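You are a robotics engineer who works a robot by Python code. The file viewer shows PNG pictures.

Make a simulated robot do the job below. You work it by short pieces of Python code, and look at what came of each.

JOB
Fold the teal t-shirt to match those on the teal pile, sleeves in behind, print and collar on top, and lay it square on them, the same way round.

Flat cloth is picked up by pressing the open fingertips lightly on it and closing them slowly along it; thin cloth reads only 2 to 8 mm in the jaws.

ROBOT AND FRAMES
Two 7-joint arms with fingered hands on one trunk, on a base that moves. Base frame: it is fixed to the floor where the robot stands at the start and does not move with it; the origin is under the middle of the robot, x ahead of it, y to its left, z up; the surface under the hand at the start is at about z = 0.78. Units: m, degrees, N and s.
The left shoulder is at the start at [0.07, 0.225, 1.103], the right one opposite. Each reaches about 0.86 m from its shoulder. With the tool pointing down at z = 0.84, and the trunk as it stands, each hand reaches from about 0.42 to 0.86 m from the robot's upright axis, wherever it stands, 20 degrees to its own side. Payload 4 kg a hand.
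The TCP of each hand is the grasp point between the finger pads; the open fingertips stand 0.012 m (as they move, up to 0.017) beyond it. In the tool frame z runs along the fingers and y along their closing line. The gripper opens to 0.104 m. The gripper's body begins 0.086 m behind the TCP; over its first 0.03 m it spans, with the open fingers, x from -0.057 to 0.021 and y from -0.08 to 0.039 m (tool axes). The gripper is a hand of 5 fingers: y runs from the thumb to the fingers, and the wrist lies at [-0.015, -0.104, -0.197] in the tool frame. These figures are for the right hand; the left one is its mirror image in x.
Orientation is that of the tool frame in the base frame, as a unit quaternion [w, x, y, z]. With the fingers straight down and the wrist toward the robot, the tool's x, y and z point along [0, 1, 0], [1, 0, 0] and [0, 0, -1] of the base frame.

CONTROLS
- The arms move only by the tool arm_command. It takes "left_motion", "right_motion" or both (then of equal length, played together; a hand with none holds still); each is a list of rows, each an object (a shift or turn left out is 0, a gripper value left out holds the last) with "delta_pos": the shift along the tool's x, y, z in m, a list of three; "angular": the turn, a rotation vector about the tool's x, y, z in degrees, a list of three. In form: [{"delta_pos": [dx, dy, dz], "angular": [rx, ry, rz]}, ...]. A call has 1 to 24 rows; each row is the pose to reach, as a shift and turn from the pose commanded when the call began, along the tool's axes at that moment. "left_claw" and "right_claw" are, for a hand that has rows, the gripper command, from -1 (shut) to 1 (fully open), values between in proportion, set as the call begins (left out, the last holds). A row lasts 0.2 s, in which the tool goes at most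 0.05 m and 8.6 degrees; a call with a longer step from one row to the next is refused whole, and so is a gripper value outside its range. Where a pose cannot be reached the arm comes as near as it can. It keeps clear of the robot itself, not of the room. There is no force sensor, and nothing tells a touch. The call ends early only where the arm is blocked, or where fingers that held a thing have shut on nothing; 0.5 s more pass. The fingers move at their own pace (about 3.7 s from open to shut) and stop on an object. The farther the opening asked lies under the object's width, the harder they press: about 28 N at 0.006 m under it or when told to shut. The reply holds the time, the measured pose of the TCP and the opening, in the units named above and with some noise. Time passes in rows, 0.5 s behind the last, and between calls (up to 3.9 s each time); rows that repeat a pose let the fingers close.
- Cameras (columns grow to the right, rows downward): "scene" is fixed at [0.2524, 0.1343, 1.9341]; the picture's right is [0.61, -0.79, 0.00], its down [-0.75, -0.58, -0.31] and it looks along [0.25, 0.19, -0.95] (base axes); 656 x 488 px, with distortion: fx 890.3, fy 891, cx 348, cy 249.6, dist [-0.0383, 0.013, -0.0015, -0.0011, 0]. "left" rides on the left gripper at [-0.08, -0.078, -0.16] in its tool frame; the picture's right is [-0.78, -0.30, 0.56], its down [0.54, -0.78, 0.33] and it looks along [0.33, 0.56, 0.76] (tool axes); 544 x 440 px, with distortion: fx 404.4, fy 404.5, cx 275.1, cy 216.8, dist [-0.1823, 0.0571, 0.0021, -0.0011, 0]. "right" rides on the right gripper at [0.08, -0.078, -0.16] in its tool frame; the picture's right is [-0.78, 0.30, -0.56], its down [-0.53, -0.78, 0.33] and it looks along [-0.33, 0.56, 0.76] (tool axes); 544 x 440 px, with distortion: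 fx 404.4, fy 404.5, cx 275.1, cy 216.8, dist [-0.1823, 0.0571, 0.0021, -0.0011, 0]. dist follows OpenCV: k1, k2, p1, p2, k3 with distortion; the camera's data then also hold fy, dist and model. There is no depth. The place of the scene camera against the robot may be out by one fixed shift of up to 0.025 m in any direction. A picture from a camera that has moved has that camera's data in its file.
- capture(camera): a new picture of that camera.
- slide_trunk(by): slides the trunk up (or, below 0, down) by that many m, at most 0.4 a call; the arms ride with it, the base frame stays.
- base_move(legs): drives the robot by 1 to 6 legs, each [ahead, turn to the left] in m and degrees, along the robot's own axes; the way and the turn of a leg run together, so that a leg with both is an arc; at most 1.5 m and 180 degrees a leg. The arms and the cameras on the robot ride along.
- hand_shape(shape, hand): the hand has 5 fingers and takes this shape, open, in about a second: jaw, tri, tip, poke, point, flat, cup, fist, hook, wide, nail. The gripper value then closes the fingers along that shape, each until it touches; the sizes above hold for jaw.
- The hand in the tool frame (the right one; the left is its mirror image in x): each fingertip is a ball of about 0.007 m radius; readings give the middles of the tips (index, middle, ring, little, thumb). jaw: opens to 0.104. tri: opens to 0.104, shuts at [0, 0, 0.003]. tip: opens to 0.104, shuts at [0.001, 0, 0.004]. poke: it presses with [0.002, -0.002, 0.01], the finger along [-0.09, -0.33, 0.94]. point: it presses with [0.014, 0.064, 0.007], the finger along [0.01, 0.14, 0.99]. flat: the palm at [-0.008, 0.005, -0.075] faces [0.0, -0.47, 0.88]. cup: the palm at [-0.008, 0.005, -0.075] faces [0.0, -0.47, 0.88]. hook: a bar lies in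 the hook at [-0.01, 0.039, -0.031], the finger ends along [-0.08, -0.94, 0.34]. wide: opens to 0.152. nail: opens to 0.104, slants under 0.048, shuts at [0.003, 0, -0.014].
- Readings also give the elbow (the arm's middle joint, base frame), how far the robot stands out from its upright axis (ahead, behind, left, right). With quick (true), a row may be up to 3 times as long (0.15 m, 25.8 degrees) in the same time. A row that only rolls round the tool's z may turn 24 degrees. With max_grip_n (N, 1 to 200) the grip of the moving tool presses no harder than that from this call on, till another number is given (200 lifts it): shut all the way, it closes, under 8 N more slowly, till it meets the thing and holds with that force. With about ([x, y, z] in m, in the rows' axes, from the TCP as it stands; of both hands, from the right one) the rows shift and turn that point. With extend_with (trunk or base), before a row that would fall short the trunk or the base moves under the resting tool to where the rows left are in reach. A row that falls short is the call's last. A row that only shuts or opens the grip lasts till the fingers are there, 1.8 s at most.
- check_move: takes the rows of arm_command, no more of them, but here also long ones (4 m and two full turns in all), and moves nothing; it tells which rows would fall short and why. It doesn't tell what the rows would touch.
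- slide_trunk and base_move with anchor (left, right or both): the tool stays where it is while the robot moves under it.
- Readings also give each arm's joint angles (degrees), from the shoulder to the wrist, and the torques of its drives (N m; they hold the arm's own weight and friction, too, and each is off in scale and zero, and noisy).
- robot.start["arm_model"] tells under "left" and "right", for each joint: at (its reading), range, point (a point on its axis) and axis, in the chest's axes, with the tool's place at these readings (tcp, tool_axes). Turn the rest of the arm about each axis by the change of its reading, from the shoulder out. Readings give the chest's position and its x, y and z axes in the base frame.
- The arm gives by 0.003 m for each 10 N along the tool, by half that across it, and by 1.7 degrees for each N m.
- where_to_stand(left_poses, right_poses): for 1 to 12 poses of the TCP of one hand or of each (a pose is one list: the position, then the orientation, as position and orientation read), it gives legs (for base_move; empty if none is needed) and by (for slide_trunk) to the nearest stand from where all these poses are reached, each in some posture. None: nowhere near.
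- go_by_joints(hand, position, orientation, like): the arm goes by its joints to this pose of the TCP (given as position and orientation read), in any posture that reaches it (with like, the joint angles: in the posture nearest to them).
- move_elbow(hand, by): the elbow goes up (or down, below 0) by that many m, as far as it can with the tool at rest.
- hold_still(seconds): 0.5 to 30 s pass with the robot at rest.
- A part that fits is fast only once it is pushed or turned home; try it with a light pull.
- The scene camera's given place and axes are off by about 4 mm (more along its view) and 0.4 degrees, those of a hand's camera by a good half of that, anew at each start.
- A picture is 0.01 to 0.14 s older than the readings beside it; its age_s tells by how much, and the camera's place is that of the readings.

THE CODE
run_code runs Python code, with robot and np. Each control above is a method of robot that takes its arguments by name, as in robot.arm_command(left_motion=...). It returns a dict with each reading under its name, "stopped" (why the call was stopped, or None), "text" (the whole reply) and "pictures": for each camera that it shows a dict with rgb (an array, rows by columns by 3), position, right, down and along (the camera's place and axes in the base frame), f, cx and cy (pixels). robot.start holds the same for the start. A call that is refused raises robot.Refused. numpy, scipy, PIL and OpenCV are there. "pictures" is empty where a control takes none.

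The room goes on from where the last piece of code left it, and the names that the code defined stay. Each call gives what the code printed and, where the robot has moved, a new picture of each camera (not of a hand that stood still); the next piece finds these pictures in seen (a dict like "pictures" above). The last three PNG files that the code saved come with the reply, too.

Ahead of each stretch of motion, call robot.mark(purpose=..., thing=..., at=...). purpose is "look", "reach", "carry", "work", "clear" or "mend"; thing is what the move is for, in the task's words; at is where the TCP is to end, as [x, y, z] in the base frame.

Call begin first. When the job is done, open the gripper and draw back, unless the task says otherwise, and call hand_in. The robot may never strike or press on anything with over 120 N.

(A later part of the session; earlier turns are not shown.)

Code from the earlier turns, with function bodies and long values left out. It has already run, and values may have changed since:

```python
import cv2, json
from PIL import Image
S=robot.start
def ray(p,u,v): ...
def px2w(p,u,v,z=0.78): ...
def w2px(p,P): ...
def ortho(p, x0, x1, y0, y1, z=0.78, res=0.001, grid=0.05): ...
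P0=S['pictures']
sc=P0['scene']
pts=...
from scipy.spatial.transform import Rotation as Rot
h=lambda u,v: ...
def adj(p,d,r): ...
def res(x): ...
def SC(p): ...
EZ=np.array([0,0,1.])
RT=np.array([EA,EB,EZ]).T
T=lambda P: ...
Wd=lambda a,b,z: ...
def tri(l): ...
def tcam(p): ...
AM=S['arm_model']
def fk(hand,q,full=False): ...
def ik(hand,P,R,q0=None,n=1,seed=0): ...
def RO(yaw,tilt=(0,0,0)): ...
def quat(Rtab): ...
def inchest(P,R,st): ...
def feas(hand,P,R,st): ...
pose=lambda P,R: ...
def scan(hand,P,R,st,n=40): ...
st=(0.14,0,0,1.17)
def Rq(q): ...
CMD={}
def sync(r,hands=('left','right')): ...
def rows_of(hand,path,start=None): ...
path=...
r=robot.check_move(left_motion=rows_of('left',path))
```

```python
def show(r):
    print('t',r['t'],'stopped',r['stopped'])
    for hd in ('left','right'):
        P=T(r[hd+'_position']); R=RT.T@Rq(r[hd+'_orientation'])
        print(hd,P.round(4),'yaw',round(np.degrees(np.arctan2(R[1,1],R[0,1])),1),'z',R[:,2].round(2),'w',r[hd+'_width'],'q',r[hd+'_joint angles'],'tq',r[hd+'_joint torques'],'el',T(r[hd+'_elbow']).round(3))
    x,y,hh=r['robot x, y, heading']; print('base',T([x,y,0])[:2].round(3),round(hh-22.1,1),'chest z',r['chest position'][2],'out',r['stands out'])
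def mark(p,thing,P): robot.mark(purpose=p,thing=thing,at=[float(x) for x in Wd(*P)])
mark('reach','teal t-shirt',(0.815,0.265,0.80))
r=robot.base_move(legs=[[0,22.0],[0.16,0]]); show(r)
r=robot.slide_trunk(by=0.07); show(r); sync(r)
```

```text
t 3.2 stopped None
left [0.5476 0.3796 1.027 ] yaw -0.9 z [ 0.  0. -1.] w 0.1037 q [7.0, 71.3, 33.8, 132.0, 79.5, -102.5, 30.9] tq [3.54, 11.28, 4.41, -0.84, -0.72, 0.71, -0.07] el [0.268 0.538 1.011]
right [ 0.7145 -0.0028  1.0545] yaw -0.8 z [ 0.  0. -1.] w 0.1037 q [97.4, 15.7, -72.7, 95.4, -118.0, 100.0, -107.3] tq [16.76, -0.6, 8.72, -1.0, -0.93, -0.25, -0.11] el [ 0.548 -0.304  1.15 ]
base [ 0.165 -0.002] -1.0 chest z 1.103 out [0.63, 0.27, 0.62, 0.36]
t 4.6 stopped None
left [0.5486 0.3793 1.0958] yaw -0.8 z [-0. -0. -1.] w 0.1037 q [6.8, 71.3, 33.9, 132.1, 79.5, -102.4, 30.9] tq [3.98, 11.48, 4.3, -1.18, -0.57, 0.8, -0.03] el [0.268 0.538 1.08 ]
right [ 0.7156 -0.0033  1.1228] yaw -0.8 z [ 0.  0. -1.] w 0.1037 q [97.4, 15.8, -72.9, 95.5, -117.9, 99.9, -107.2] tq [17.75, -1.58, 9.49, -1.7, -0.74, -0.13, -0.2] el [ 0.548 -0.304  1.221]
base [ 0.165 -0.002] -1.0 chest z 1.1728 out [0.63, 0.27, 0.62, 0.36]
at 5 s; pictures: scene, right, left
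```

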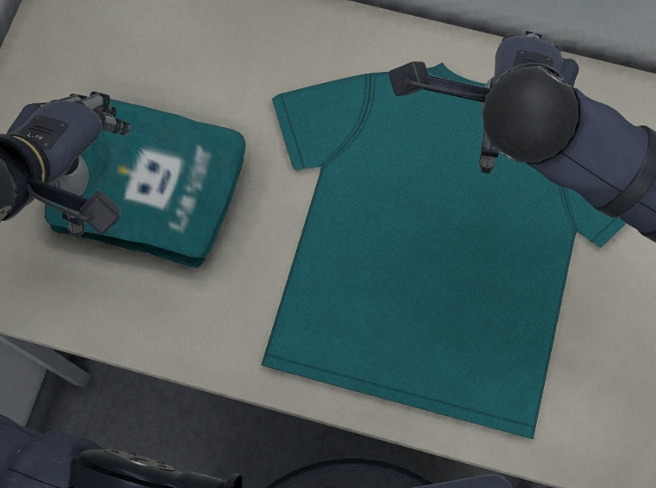

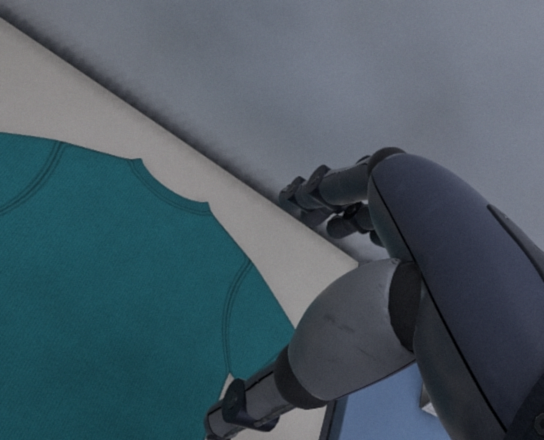

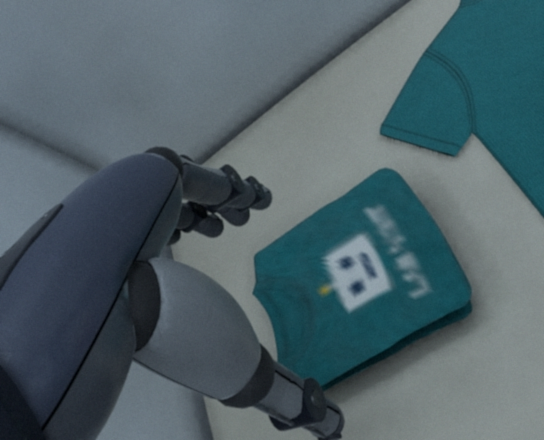

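```python
P1=dict(seen)
for k in ['left','right']:
    im=Image.fromarray(P1[k]['rgb']); im.resize((im.width*2,im.height*2),Image.LANCZOS).save(k+'2.png')
Image.fromarray(np.hstack([ortho(tcam(SC(P1['scene'])),0.5,0.8,0.25,0.62,z=0.84,res=0.0005,grid=0.02),ortho(tcam(P1['left']),0.5,0.8,0.25,0.62,z=0.84,res=0.0005,grid=0.02)])).save('o.png')
print('wall foot',[T(px2w(SC(P1['scene']),u,v,0.0)).round(3) for u,v in [(45,372),(30,415)]])
print('base',[T(px2w(SC(P1['scene']),u,v,0.3)).round(3) for u,v in [(350,459),(270,484),(430,478)]])
print('corner',T(px2w(P1['left'],200,165,0.78)),T(px2w(P1['left'],210,430,0.78)))
```

```text
wall foot [array([0.434, 0.772, 0.   ]), array([0.337, 0.77 , 0.   ])]
base [array([0.407, 0.07 , 0.3  ]), array([0.327, 0.196, 0.3  ]), array([ 0.413, -0.077,  0.3  ])]
corner [1.02034917 0.6066844  0.78      ] [0.57056319 0.72100256 0.78      ]
at 5 s; pictures: left2.png, right2.png, o.png
```

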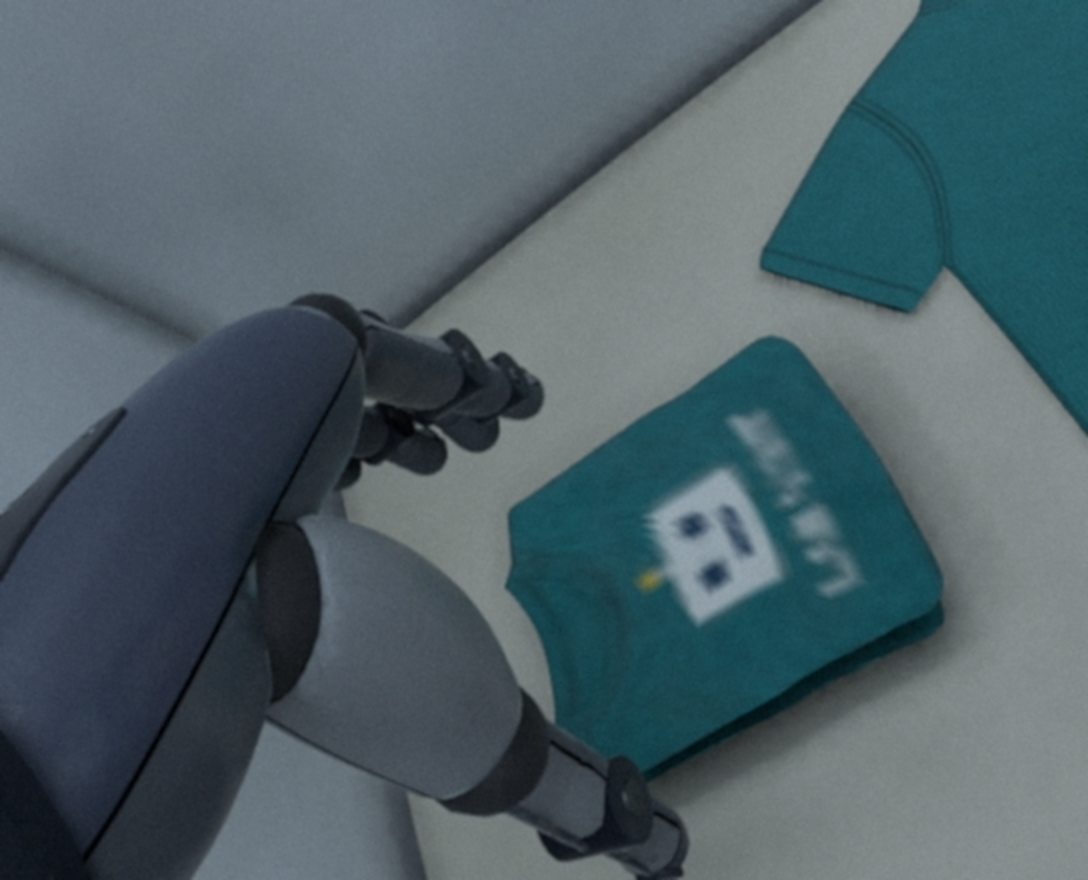

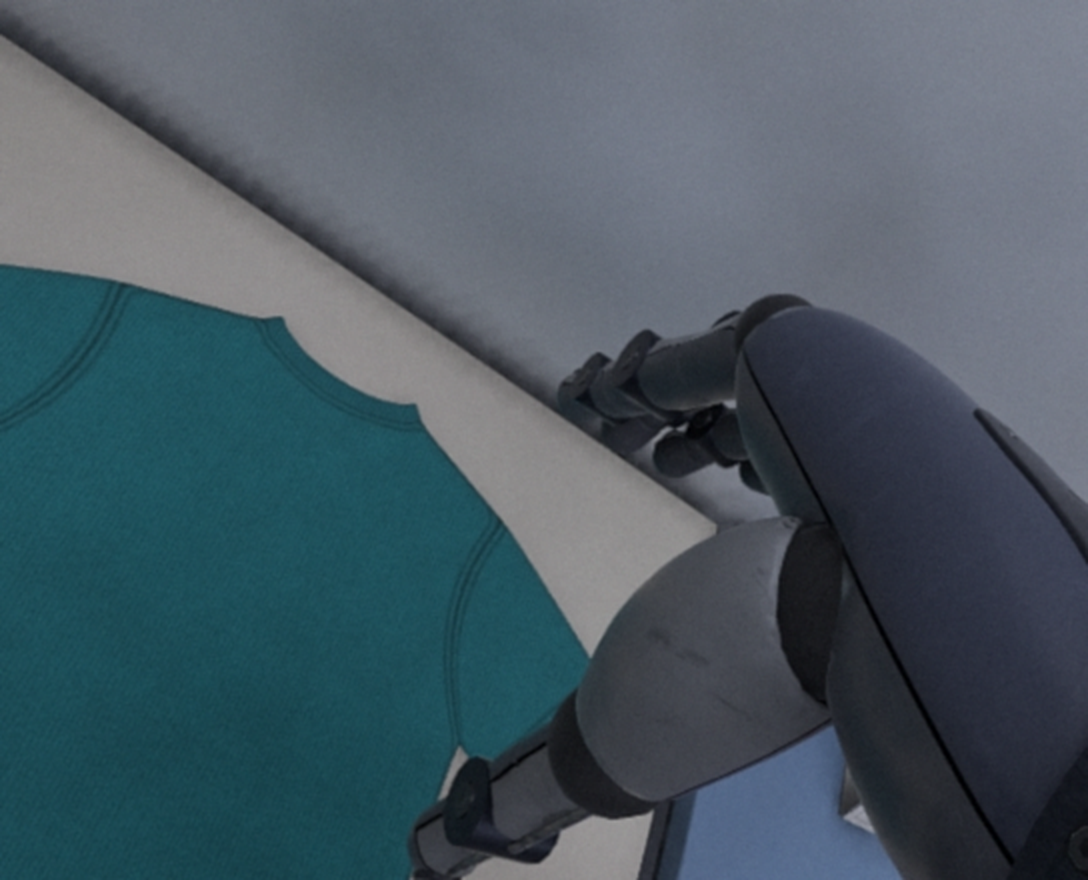

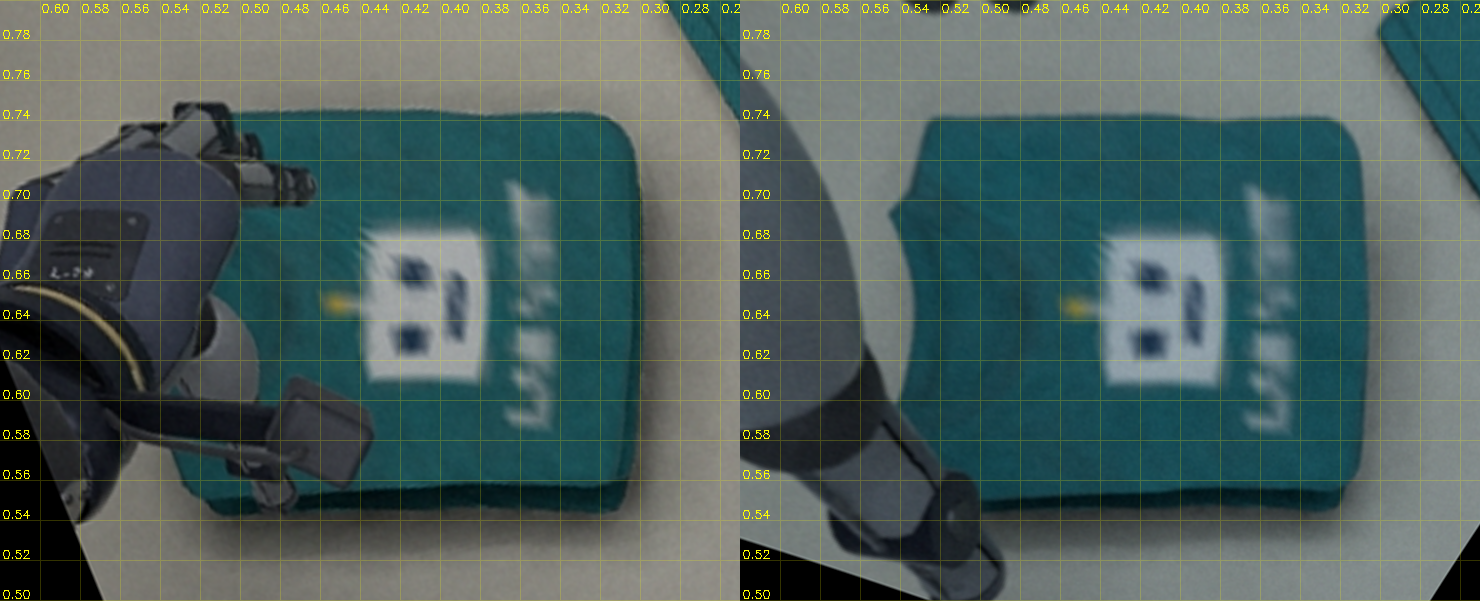

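```python
from scipy.interpolate import PchipInterpolator
from scipy.spatial.transform import Slerp
def dense(hand,wps,start=None,N=400):
    L=[start or CMD[hand]]+[(np.array(P,float),R) for P,R in wps]
    Ps=np.array([l[0] for l in L]); Rs=Rot.from_matrix(np.array([l[1] for l in L]))
    d=[max(np.linalg.norm(Ps[i+1]-Ps[i])/0.05,np.degrees((Rs[i].inv()*Rs[i+1]).magnitude())/8.6,1e-3) for i in range(len(L)-1)]
    s=np.r_[0,np.cumsum(d)]; s/=s[-1]
    f=PchipInterpolator(s,Ps); g=Slerp(s,Rs)
    return lambda u:(f(np.clip(u,0,1)),g(np.clip(u,0,1)).as_matrix())
def sample(fs,vmax=0.04,wmax=7.5,nmin=1,ease=0.5):
    for n in range(nmin,200):
        u=np.arange(n+1)/n; u=(1-ease)*u+ease*(0.5-0.5*np.cos(np.pi*u))
        out={hd:[f(x) for x in u] for hd,f in fs.items()}; ok=True
        for p in out.values():
            for i in range(n):
                if np.linalg.norm(p[i+1][0]-p[i][0])>vmax or np.degrees(Rot.from_matrix(p[i][1].T@p[i+1][1]).magnitude())>wmax: ok=False;break
        if ok: return {hd:p[1:] for hd,p in out.items()}
def claw(w): return float(np.clip(w/0.052-1,-1,1))
def play(paths,claws={},check=False,**kw):
    global LAST
    n=len(next(iter(paths.values())))
    if check:
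        idx=np.unique(np.linspace(0,n-1,min(n,24)).round().astype(int))
        r=robot.check_move(**{hd+'_motion':rows_of(hd,[p[i] for i in idx]) for hd,p in paths.items()}); print(r['text']); return r
    k=int(np.ceil(n/24)); m=int(np.ceil(n/k))
    for i in range(0,n,m):
        a={hd+'_motion':rows_of(hd,p[i:i+m]) for hd,p in paths.items()}
        if i==0: a.update({hd+'_claw':c for hd,c in claws.items()})
        r=robot.arm_command(**a,**kw); LAST=r
        for hd,p in paths.items(): CMD[hd]=(np.array(p[i:i+m][-1][0],float),p[i:i+m][-1][1])
        err={hd:(T(r[hd+'_position'])-CMD[hd][0]) for hd in paths}
        if r['stopped'] or max(np.linalg.norm(e) for e in err.values())>0.012:
            print('!!',r['text']); sync(r,paths.keys()); break
    print('err mm',{hd:(e*1000).round(1).tolist() for hd,e in err.items()})
    return r
def go(wps,claws={},check=False,vmax=0.04,nmin=1,ease=0.5,**kw):
    return play(sample({hd:dense(hd,w) for hd,w in wps.items()},vmax=vmax,nmin=nmin,ease=ease),claws,check,**kw)
wl={'left':[((0.76,0.285,0.93),RO(8)),((0.808,0.265,0.845),RO(12))]}
c=go(wl,check=True)
if 'short' not in c['text']:
    mark('reach','teal t-shirt, left sleeve',(0.808,0.265,0.80))
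    r=go(wl,{'left':claw(0.045)},nmin=11); show(r); print(r['left_fingertips'])
    p,rr=inchest((0.495,0.19,0.86),RO(20),(0.165,-0.002,-0.9,1.173)); e,q=ik('right',p,rr,[35,-10,-80,100,0,-90,60])[0]; print(e,q.round(0))
    mark('reach','teal t-shirt, left hem corner',(0.495,0.19,0.80))
    r=robot.go_by_joints(hand='right',position=[float(x) for x in Wd(0.495,0.19,0.86)],orientation=quat(RO(20)),like=[float(x) for x in q]); show(r); print(r['text'])
```

```text
every row is in reach
left fingertips at the last pose, as now bent (base frame): [[0.7, 0.577, 0.843], [0.692, 0.591, 0.842], [0.683, 0.606, 0.846], [0.672, 0.617, 0.865], [0.6, 0.516, 0.844]]
err mm {'left': [0.1, -0.3, 1.2]}
t 8.1 stopped None
left [0.8081 0.2647 0.8462] yaw 11.8 z [-0.  0. -1.] w 0.0452 q [42.1, 35.4, -37.8, 88.6, 26.0, -77.1, 42.3] tq [10.67, 4.44, 5.06, 4.18, -0.88, 0.53, -0.04] el [0.435 0.4   0.978]
right [ 0.7155 -0.003   1.124 ] yaw -0.8 z [ 0.  0. -1.] w 0.1037 q [97.6, 15.7, -72.8, 95.4, -117.8, 99.9, -107.2] tq [16.7, -0.89, 8.98, -1.02, -0.84, -0.25, -0.2] el [ 0.547 -0.304  1.221]
base [ 0.165 -0.002] -1.0 chest z 1.1727 out [0.7, 0.27, 0.49, 0.36]
[[-0.0059, 0.0308, 0.0037], [0.0107, 0.0303, 0.0024], [0.0269, 0.0311, -0.0004], [0.042, 0.0331, -0.0122], [-0.0004, -0.0303, 0.0028]]
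2.9033093929010005e-05 [  35.  -13.  -78.  105.    0. -106.   61.]
t 13.2 stopped None
left [0.8077 0.265  0.8459] yaw 12.0 z [-0.  0. -1.] w 0.0452 q [41.9, 35.4, -37.7, 88.7, 25.9, -77.0, 42.4] tq [10.7, 3.72, 5.08, 3.93, -0.76, 0.63, -0.06] el [0.434 0.4   0.978]
right [0.4952 0.1897 0.8599] yaw 19.9 z [-0. -0. -1.] w 0.1037 q [54.7, -11.0, -89.5, 104.7, 19.5, -102.1, 81.3] tq [11.25, -7.42, 7.38, 3.6, -0.87, 0.02, -0.22] el [ 0.492 -0.149  0.988]
base [ 0.165 -0.002] -1.0 chest z 1.173 out [0.7, 0.27, 0.49, 0.31]
t: 13.2
left_position: [0.6487, 0.5494, 0.8459]
left_orientation: [-0.001, 0.469, 0.883, 0.0]
left_width: 0.0452
left_shape: jaw
left_fingertips: [[-0.0059, 0.0308, 0.0037], [0.0107, 0.0303, 0.0024], [0.0269, 0.0311, -0.0004], [0.042, 0.0331, -0.0122], [-0.0004, -0.0303, 0.0028]]
left_joint angles: [41.9, 35.4, -37.7, 88.7, 25.9, -77.0, 42.4]
left_joint torques: [10.7, 3.72, 5.08, 3.93, -0.76, 0.63, -0.06]
left_elbow: [0.252, 0.534, 0.978]
right_position: [0.3874, 0.3621, 0.8599]
right_orientation: [0.0, 0.407, 0.914, -0.001]
right_width: 0.1037
right_shape: jaw
right_fingertips: [[0.0061, 0.0578, 0.0036], [-0.0108, 0.0592, 0.0038], [-0.0278, 0.0589, -0.0001], [-0.042, 0.057, -0.019], [0.0001, -0.0595, 0.002]]
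right_joint angles: [54.7, -11.0, -89.5, 104.7, 19.5, -102.1, 81.3]
right_joint torques: [11.25, -7.42, 7.38, 3.6, -0.87, 0.02, -0.22]
right_elbow: [0.512, 0.047, 0.988]
trunk travel left (down, up): [-0.668, 0.272]
robot x, y, heading: [0.1536, 0.0603, 21.1]
stands out: [0.7, 0.27, 0.49, 0.31]
chest position: [0.1514, 0.0593, 1.173]
chest axes: [[0.9319, 0.3628, -0.0002], [-0.3628, 0.9319, -0.0002], [0.0001, 0.0003, 1.0]]
at 13 s; pictures: scene, right, left
```

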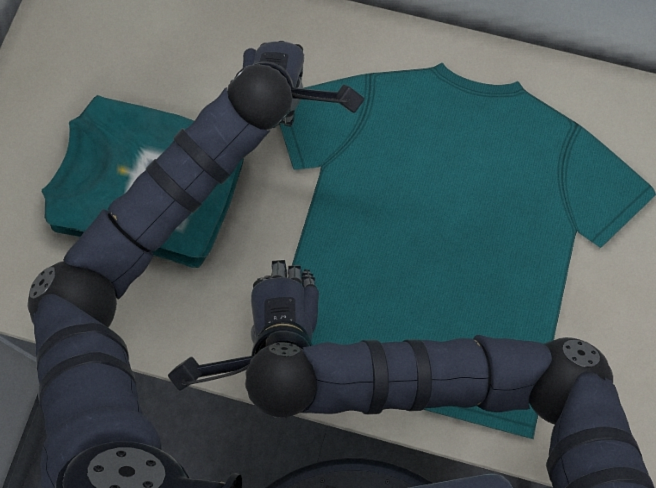

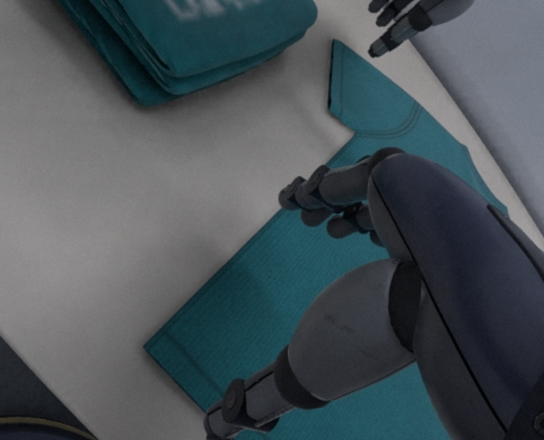

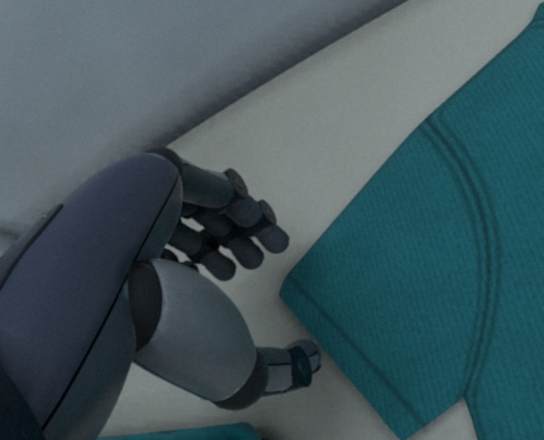

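```python
P2=dict(seen); sync(r,['right']); CMD['right']=(np.array([0.495,0.19,0.86]),RO(20))
def crop(p,u,v,w=40,s=6):
    im=np.pad(p['rgb'],((w,w),(w,w),(0,0)))[int(v):int(v)+2*w,int(u):int(u)+2*w]
    im=cv2.resize(im,None,fx=s,fy=s,interpolation=cv2.INTER_CUBIC); im=np.clip(im.astype(float)*1.6,0,255).astype('u1')
    c=int((w+0.5)*s); cv2.drawMarker(im,(c,c),(255,0,0),cv2.MARKER_CROSS,10,1); return im
tiles=[crop(P2['left'],280,292,25),crop(P2['left'],464,398,25),crop(P2['right'],143,347,25),crop(P2['right'],353,134,25),crop(P2['right'],333,40,25),crop(P2['right'],328,111,25)]
Image.fromarray(np.vstack([np.hstack(tiles[:3]),np.hstack(tiles[3:])])).save('c.png')
for nm,l in dict(tip=[(P2['left'],280,292),(P2['right'],333,40),(P1['left'],*h(762,264)),(SC(sc),*h(*pts['slL1']))],
  pit=[(P2['left'],464,398),(P2['right'],353,134),(P1['left'],*h(946,263)),(P0['left'],*h(556,405)),(SC(sc),*h(*pts['pitL']))],
  hem=[(P2['right'],143,347),(P0['left'],*h(922,722)),(SC(sc),*h(*pts['hemL']))],
  colL=[(P1['right'],*h(283,317)),(P0['left'],*h(507,162)),(SC(sc),*h(*pts['colL']))]).items():
    X,e=tri(l); print(nm,T(X).round(4),e); X,e=tri(l[:-1]); print('  hands only',T(X).round(4))
im=Image.fromarray(np.clip(P2['right']['rgb'][:160,40:420]*1.6,0,255).astype('u1')); im.resize((im.width*3,im.height*3),Image.LANCZOS).save('p.png')
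```

```text
tip [0.8285 0.3001 0.7837] [array([2.1, 0.8]), array([-0.4, -2.1]), array([-0.2,  0.4]), array([ 1.3, -0. ])]
  hands only [0.8288 0.2995 0.7836]
pit [0.7452 0.2047 0.782 ] [array([ 2.8, -1.4]), array([ 0.2, -2.3]), array([-0.5,  0.9]), array([ 0.3, -0.5]), array([0.2, 0.9])]
  hands only [0.7448 0.2045 0.782 ]
hem [0.4526 0.2026 0.7899] [array([-0.2,  0. ]), array([-0.4, -1.3]), array([-0.7,  0.6])]
  hands only [0.4514 0.2031 0.794 ]
colL [0.9569 0.0783 0.7772] [array([-0.2,  0.9]), array([-0.1, -0. ]), array([-0. , -0.8])]
  hands only [0.9592 0.0782 0.7755]
at 13 s; pictures: c.png, p.png
```

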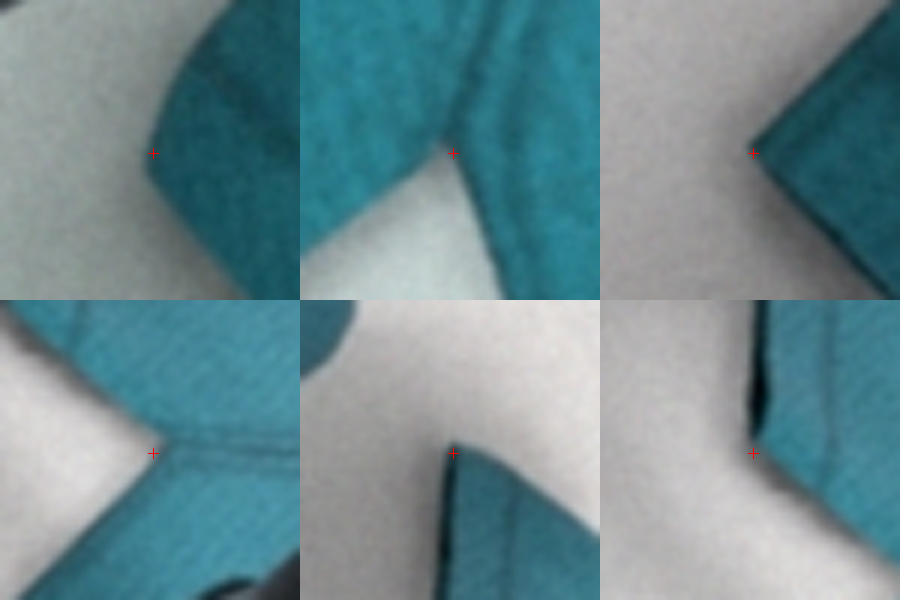

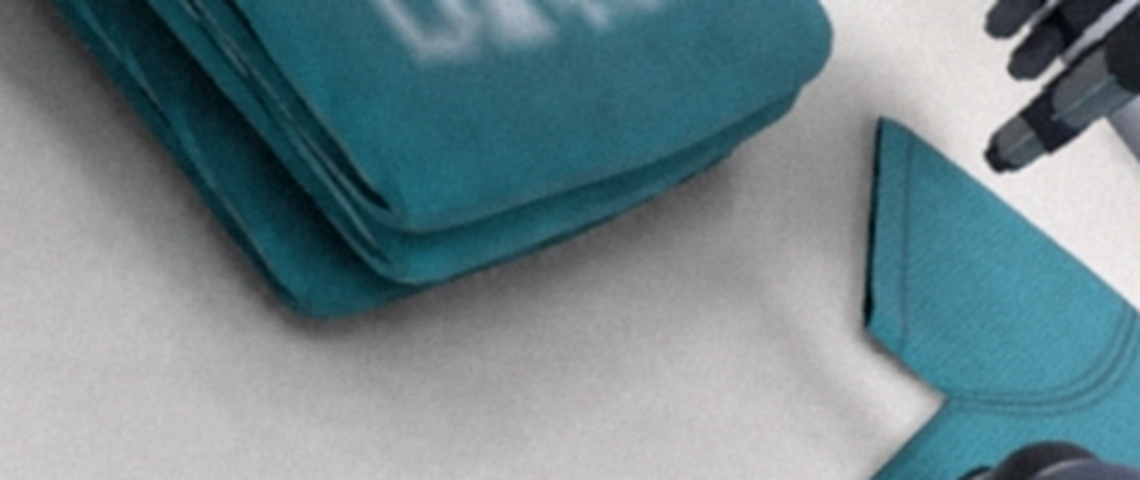

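```python
mark('reach','teal t-shirt, left sleeve and hem corner',(0.808,0.265,0.792))
r=go({'left':[((0.808,0.265,0.7915),RO(12))],'right':[((0.494,0.187,0.81),RO(5)),((0.494,0.187,0.7925),RO(5))]},{'right':claw(0.045)},nmin=12,ease=0.9); show(r); print(r['right_fingertips'])
```

```text
err mm {'left': [0.2, -0.2, 1.9], 'right': [-0.2, 0.4, 0.6]}
t 16.0 stopped None
left [0.8082 0.2648 0.7934] yaw 12.0 z [-0.  0. -1.] w 0.0452 q [38.2, 33.7, -38.8, 83.8, 22.7, -69.9, 43.0] tq [9.86, 3.49, 4.28, 3.77, -0.76, 0.63, -0.05] el [0.425 0.392 0.962]
right [0.4938 0.1874 0.7931] yaw 5.1 z [-0.  0. -1.] w 0.046 q [44.6, -12.9, -92.8, 95.1, 8.7, -103.9, 90.7] tq [9.39, -9.02, 6.06, 4.02, -0.79, 0.16, -0.07] el [ 0.452 -0.138  0.947]
base [ 0.165 -0.002] -1.0 chest z 1.1733 out [0.7, 0.27, 0.48, 0.31]
[[0.0059, 0.0288, 0.0035], [-0.0107, 0.03, 0.0037], [-0.027, 0.0307, 0.0006], [-0.0419, 0.0319, -0.0123], [0.0003, -0.0311, 0.0031]]
at 16 s; pictures: scene, right, left
```

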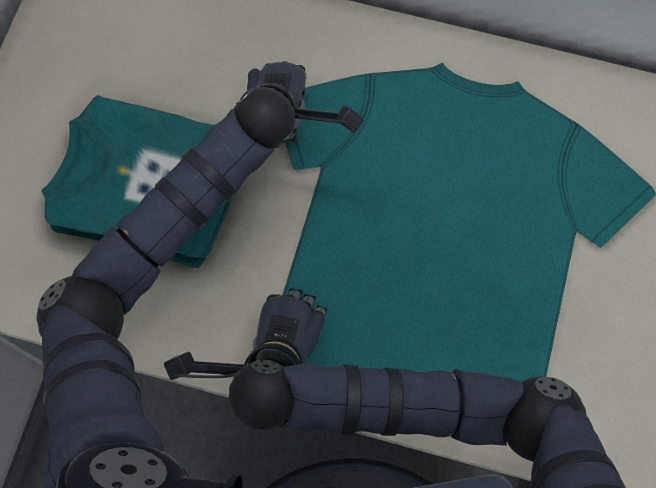

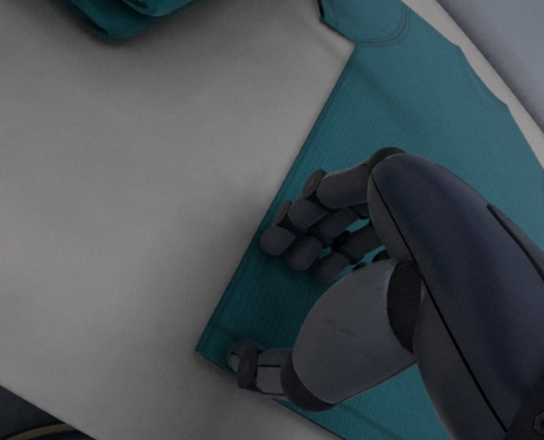

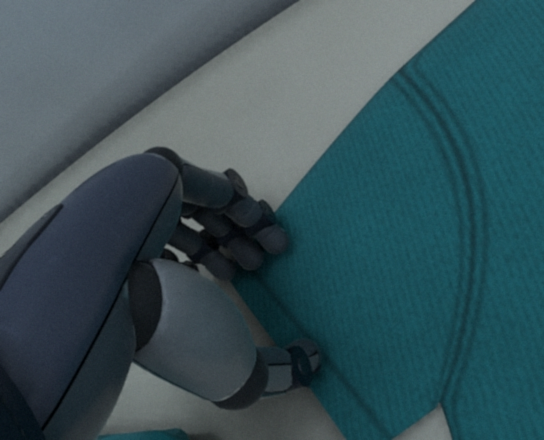

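```python
r=go({'left':[((0.808,0.265,0.789),RO(12))],'right':[((0.494,0.187,0.790),RO(5))]}); show(r); print(r['right_fingertips'],r['left_fingertips'])
```

```text
err mm {'left': [0.3, -0.3, 3.9], 'right': [-0.2, 0.4, 3.1]}
t 16.7 stopped None
left [0.8083 0.2647 0.7929] yaw 11.8 z [ 0.  0. -1.] w 0.0456 q [38.1, 33.6, -38.8, 83.7, 22.5, -69.6, 43.0] tq [8.97, 3.66, 3.62, 3.49, -0.36, 0.26, -0.08] el [0.424 0.391 0.961]
right [0.4938 0.1874 0.7931] yaw 5.1 z [-0.  0. -1.] w 0.0441 q [44.6, -12.9, -92.9, 95.1, 8.5, -103.7, 90.7] tq [8.19, -8.1, 4.06, 3.34, 0.29, 0.06, -0.2] el [ 0.452 -0.138  0.947]
base [ 0.165 -0.002] -1.0 chest z 1.1734 out [0.7, 0.27, 0.48, 0.31]
[[0.0059, 0.0288, 0.0035], [-0.011, 0.0295, 0.0042], [-0.027, 0.0307, 0.0006], [-0.0419, 0.0319, -0.0123], [-0.0001, -0.0305, 0.0024]] [[-0.0059, 0.0308, 0.0037], [0.0107, 0.0303, 0.0024], [0.0269, 0.0311, -0.0004], [0.042, 0.0331, -0.0122], [-0.0004, -0.0303, 0.0028]]
at 17 s; pictures: scene
```

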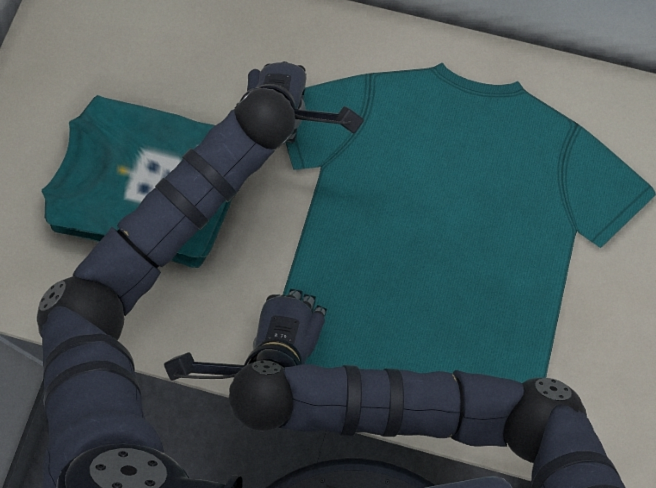

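```python
def lin(hand,P,R,n,hold=0):
    f=dense(hand,[(P,R)]); p=[f((i+1)/n) for i in range(n)]; return p+[p[-1]]*hold
mark('work','teal t-shirt, pinch left sleeve and hem corner',(0.803,0.25,0.79))
r=play({'left':lin('left',(0.804,0.25,0.7895),RO(12),8,1),'right':lin('right',(0.511,0.183,0.7902),RO(5),8,1)},{'left':-1,'right':-1}); show(r); print(r['right_fingertips'],r['left_fingertips'])
```

```text
err mm {'left': [0.2, 0.2, 4.9], 'right': [-0.3, 0.8, 3.7]}
t 19.0 stopped None
left [0.8042 0.2502 0.7944] yaw 11.8 z [ 0.  0. -1.] w 0.0 q [37.9, 32.6, -39.3, 85.1, 21.1, -71.2, 44.5] tq [8.12, 2.73, 3.08, 2.6, -0.15, -0.02, -0.13] el [0.426 0.386 0.958]
right [0.5107 0.1838 0.7939] yaw 5.2 z [-0.  0. -1.] w 0.0 q [45.5, -11.7, -91.4, 94.4, 9.2, -102.0, 89.2] tq [8.87, -6.99, 3.59, 2.47, 0.08, -0.03, -0.22] el [ 0.458 -0.145  0.95 ]
base [ 0.165 -0.002] -1.0 chest z 1.1733 out [0.68, 0.27, 0.47, 0.31]
[[0.0062, 0.0041, 0.0044], [-0.011, 0.0033, 0.0049], [-0.0263, 0.0, 0.0013], [-0.0418, 0.0017, -0.0126], [-0.0003, -0.0114, 0.004]] [[-0.0062, 0.0052, 0.0045], [0.0106, 0.0043, 0.0048], [0.0267, -0.0001, 0.0013], [0.0431, 0.0017, -0.0119], [0.0017, -0.0112, 0.0052]]
at 19 s; pictures: scene, right, left
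```

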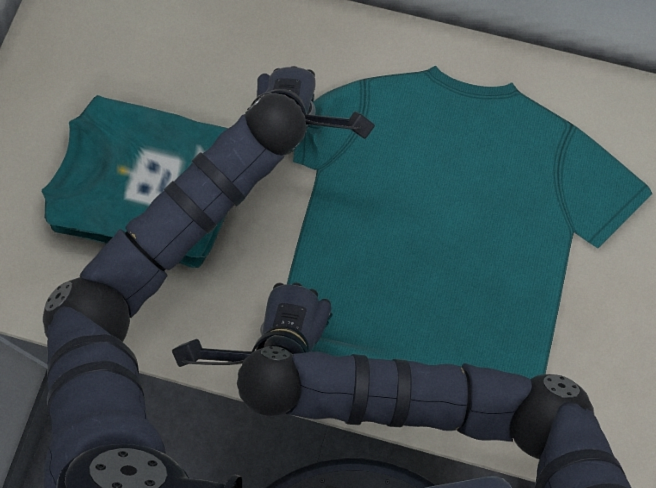

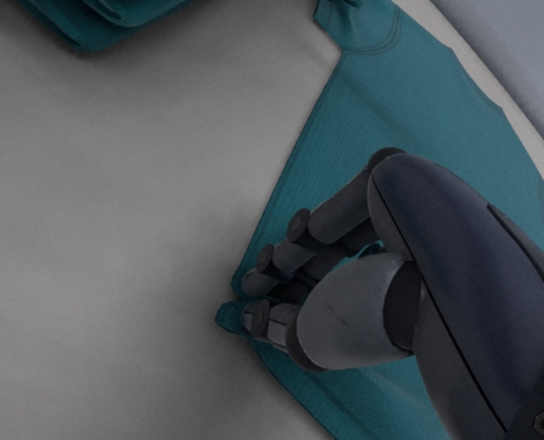

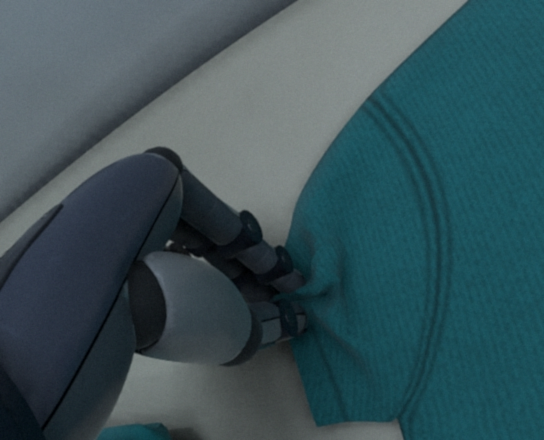

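```python
def top(p=None,z=0.784,box=(0.40,1.02,-0.32,0.36),res=0.0007,grid=0.05,gain=1.5):
    p=p or robot.capture(camera='scene')['pictures']['scene']
    q=tcam(SC(p)) if p['f']>800 else tcam(p)
    q['rgb']=np.clip(q['rgb']*gain,0,255).astype('u1')
    return ortho(q,*box,z=z,res=res,grid=grid)
def zoom(p,u0,v0,u1,v1,s=3,gain=1.7):
    return cv2.resize(np.clip(p['rgb'][v0:v1,u0:u1]*gain,0,255).astype('u1'),None,fx=s,fy=s,interpolation=cv2.INTER_CUBIC)
Image.fromarray(top(seen['scene'])).save('o.png')
Image.fromarray(np.hstack([zoom(seen['left'],200,220,400,440),zoom(seen['right'],180,220,380,440)])).save('c.png')
```

```text
at 19 s; pictures: o.png, c.png
```

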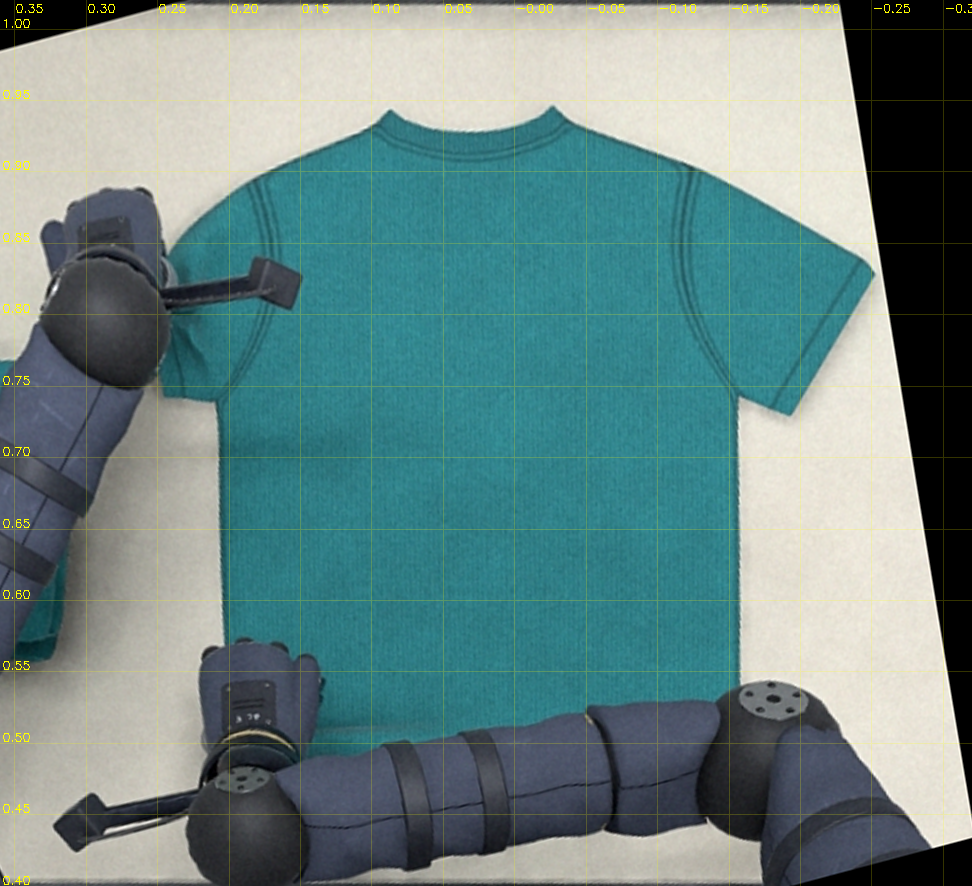

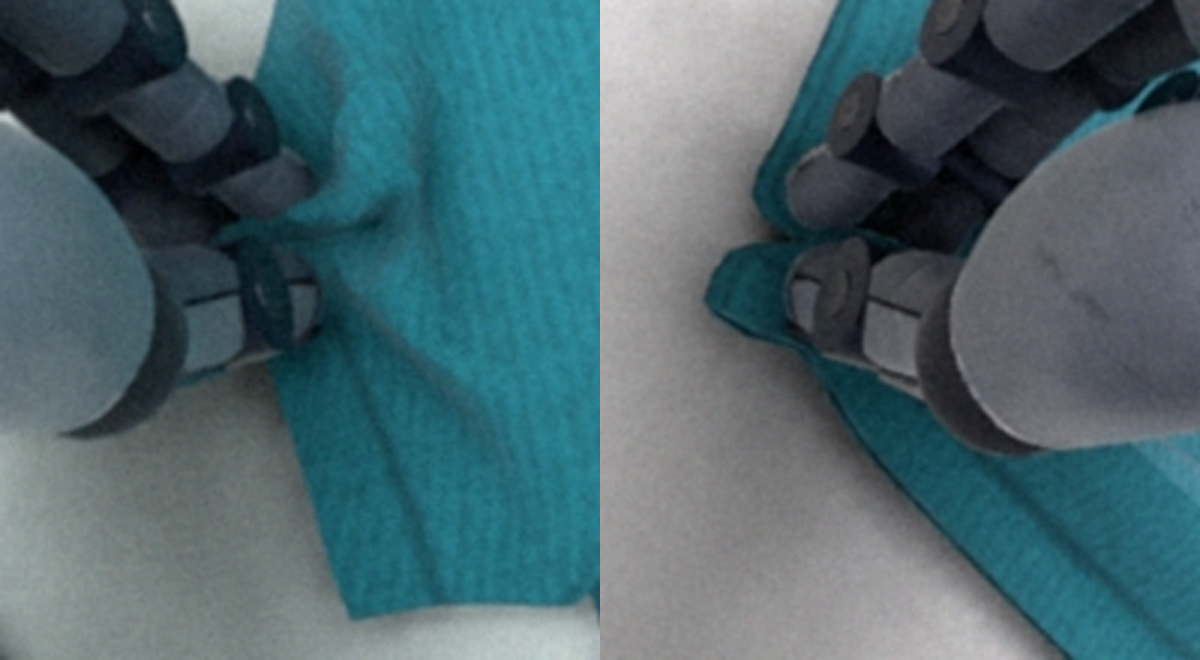

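```python
def arc(Pa,Pe,hgt,y0,y1,roll):
    Pa=np.array(Pa,float);Pe=np.array(Pe,float)
    def f(u):
        th=np.pi*u; s=0.5-0.5*np.cos(th)
        P=Pa+(Pe-Pa)*s+EZ*hgt*np.sin(th)
        return P,RO(y0+(y1-y0)*s,np.array(roll)*s)
    return f
fL=arc(CMD['left'][0]+[0,0,0.003],(0.806,-0.02,0.812),0.105,12,-10,(25,0,0))
fR=arc(CMD['right'][0]+[0,0,0.003],(0.508,0.052,0.812),0.045,5,5,(25,0,0))
sub=lambda f,u0,u1:(lambda u:f(u0+(u1-u0)*u))
c=play(sample({'left':fL,'right':fR},vmax=0.025),check=True)
if 'short' not in c['text']:
    mark('work','teal t-shirt, fold left side in',(0.806,-0.02,0.812))
    r=play(sample({'left':sub(fL,0,0.55),'right':sub(fR,0,0.55)},vmax=0.025)); show(r)
```

```text
every row is in reach
left fingertips at the last pose, as now bent (base frame): [[0.758, 0.282, 0.806], [0.757, 0.293, 0.811], [0.749, 0.309, 0.823], [0.75, 0.318, 0.842], [0.744, 0.284, 0.81]]
right fingertips at the last pose, as now bent (base frame): [[0.452, 0.249, 0.811], [0.457, 0.237, 0.805], [0.461, 0.218, 0.8], [0.472, 0.202, 0.805], [0.441, 0.237, 0.808]]
err mm {'left': [-0.8, -0.5, 1.1], 'right': [-0.5, -0.3, 0.5]}
t 22.7 stopped None
left [0.8043 0.0934 0.9086] yaw -0.7 z [ 0.    0.25 -0.97] w 0.0 q [56.4, 14.8, -52.3, 85.8, 16.0, -95.0, 39.4] tq [12.46, -0.28, 4.84, 3.79, -0.98, 0.55, -0.06] el [0.513 0.287 1.004]
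right [0.5088 0.1069 0.849 ] yaw 4.9 z [-0.    0.25 -0.97] w 0.0 q [44.7, 7.8, -85.0, 122.0, 8.6, -99.5, 92.7] tq [10.59, -4.81, 6.37, 5.25, -0.78, 0.43, -0.07] el [ 0.462 -0.257  0.94 ]
base [ 0.165 -0.002] -1.0 chest z 1.1731 out [0.69, 0.27, 0.37, 0.32]
at 23 s; pictures: scene, right, left
```

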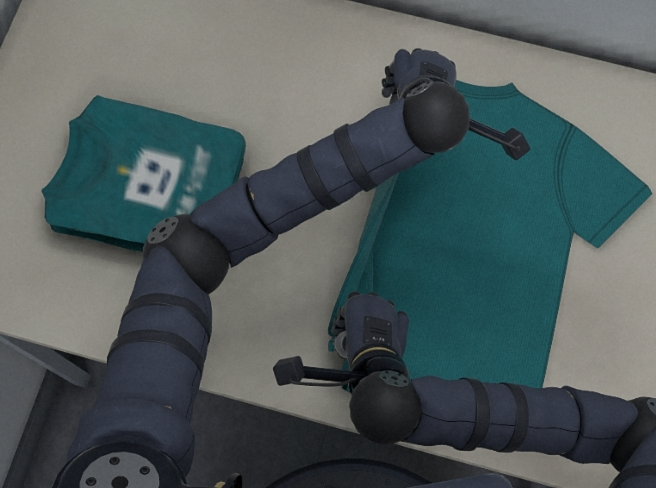

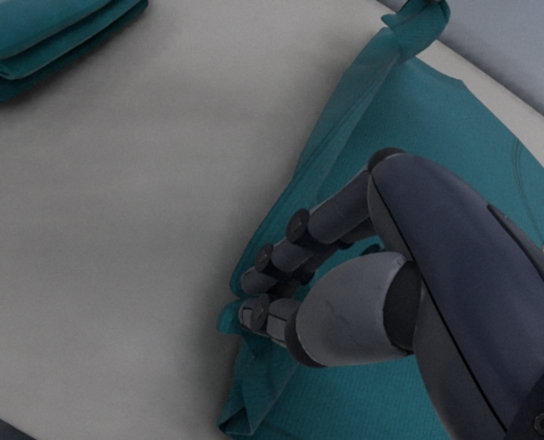

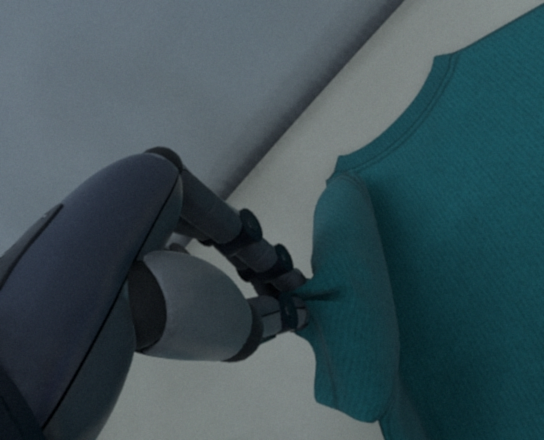

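```python
Image.fromarray(top(seen['scene'])).save('o.png')
Image.fromarray(zoom(seen['right'],150,0,544,440,2.5)).save('c.png')
Image.fromarray(zoom(seen['left'],200,100,544,440,2.5)).save('d.png')
```

```text
at 23 s; pictures: o.png, c.png, d.png
```

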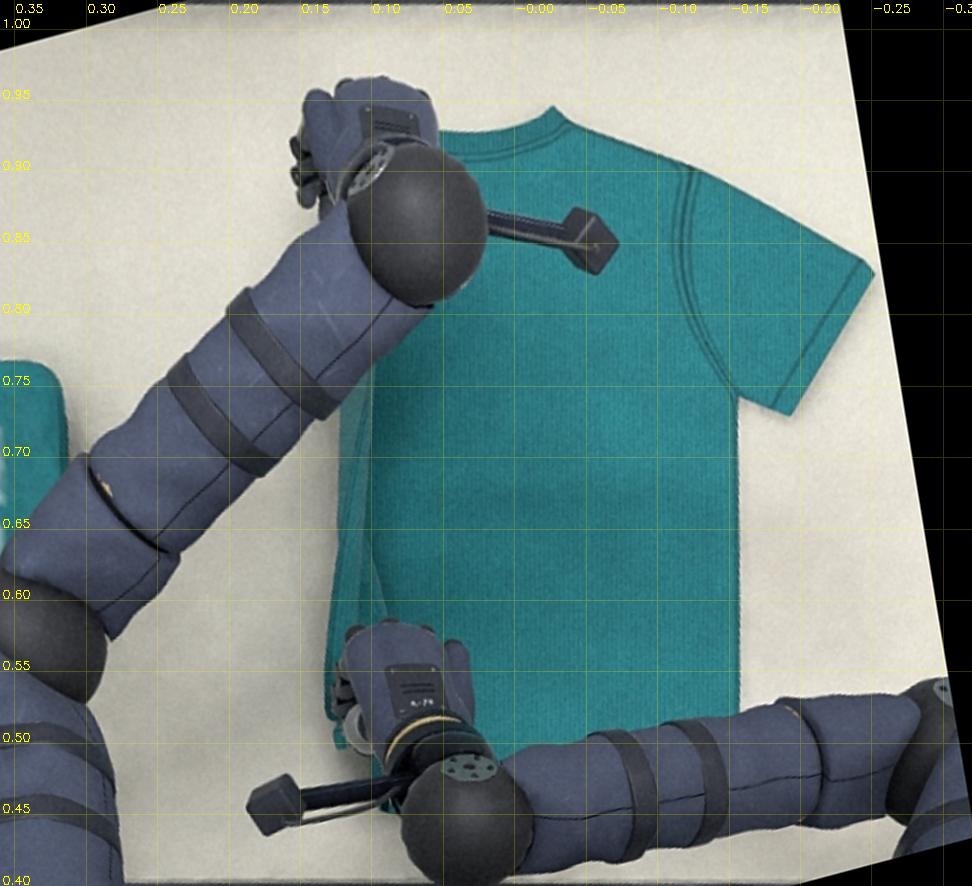

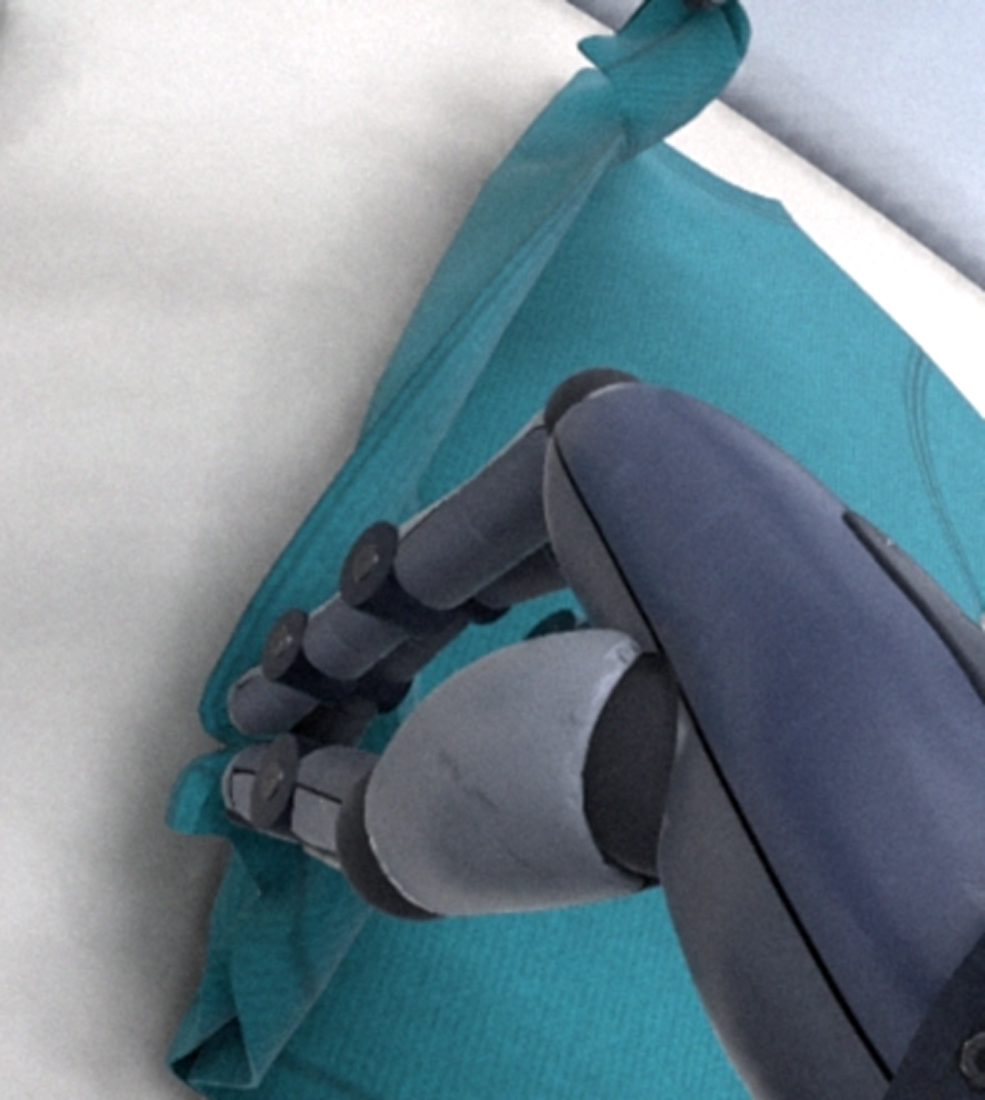

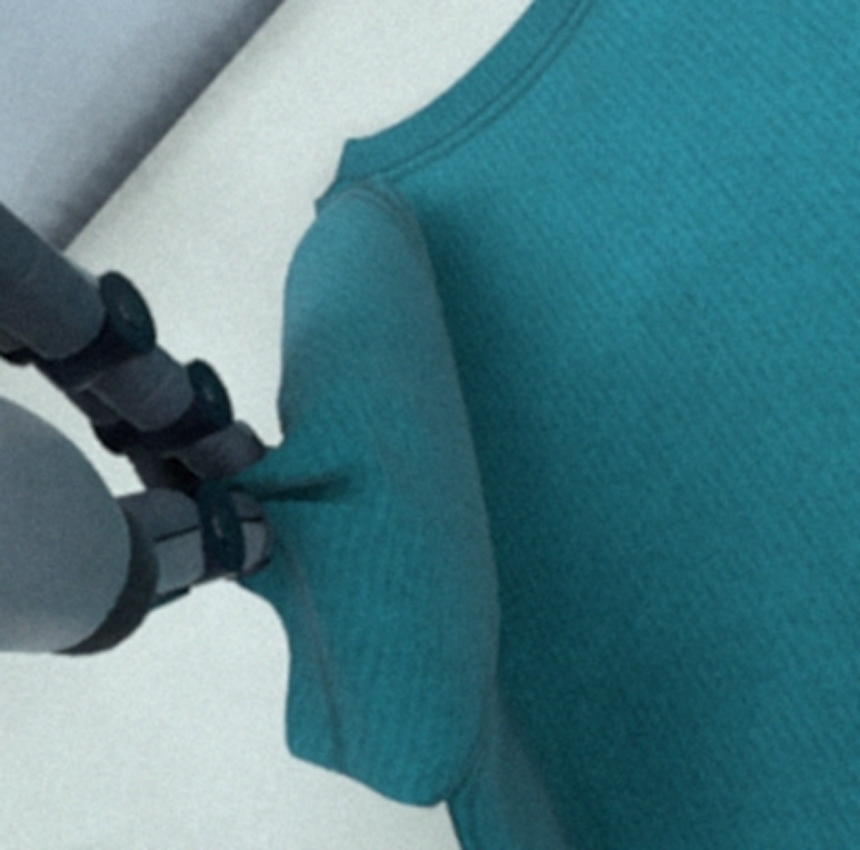

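```python
for u,v in [(218,428),(224,436),(253,434),(300,168),(344,75)]:
    print((u,v),[T(px2w(seen['right'],u,v,z))[:2].round(3) for z in (0.785,0.80,0.815)])
def RR(yaw0,roll,yaw1): return Rot.from_euler('z',yaw1,degrees=True).as_matrix()@RO(yaw0,(roll,0,0))
w={'left':[((0.806,0.04,0.90),RR(0,40,-12)),((0.806,0.0,0.865),RR(0,60,-20)),((0.806,-0.02,0.84),RR(0,62,-22))],'right':[((0.505,0.085,0.845),RR(5,30,0)),((0.505,0.068,0.835),RR(5,42,0)),((0.505,0.055,0.825),RR(5,42,0))]}
c=go(w,check=True)
```

```text
(218, 428) [array([0.451, 0.089]), array([0.45 , 0.092]), array([0.448, 0.095])]
(224, 436) [array([0.449, 0.084]), array([0.447, 0.088]), array([0.446, 0.091])]
(253, 434) [array([0.457, 0.069]), array([0.455, 0.074]), array([0.453, 0.078])]
(300, 168) [array([0.648, 0.113]), array([0.634, 0.115]), array([0.62 , 0.116])]
(344, 75) [array([0.796, 0.116]), array([0.772, 0.117]), array([0.749, 0.118])]
every row is in reach
left fingertips at the last pose, as now bent (base frame): [[0.759, 0.286, 0.834], [0.759, 0.292, 0.844], [0.754, 0.298, 0.865], [0.756, 0.294, 0.885], [0.745, 0.287, 0.838]]
right fingertips at the last pose, as now bent (base frame): [[0.448, 0.251, 0.826], [0.452, 0.242, 0.816], [0.456, 0.223, 0.806], [0.467, 0.207, 0.806], [0.437, 0.24, 0.822]]
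at 24 s; pictures: scene
```

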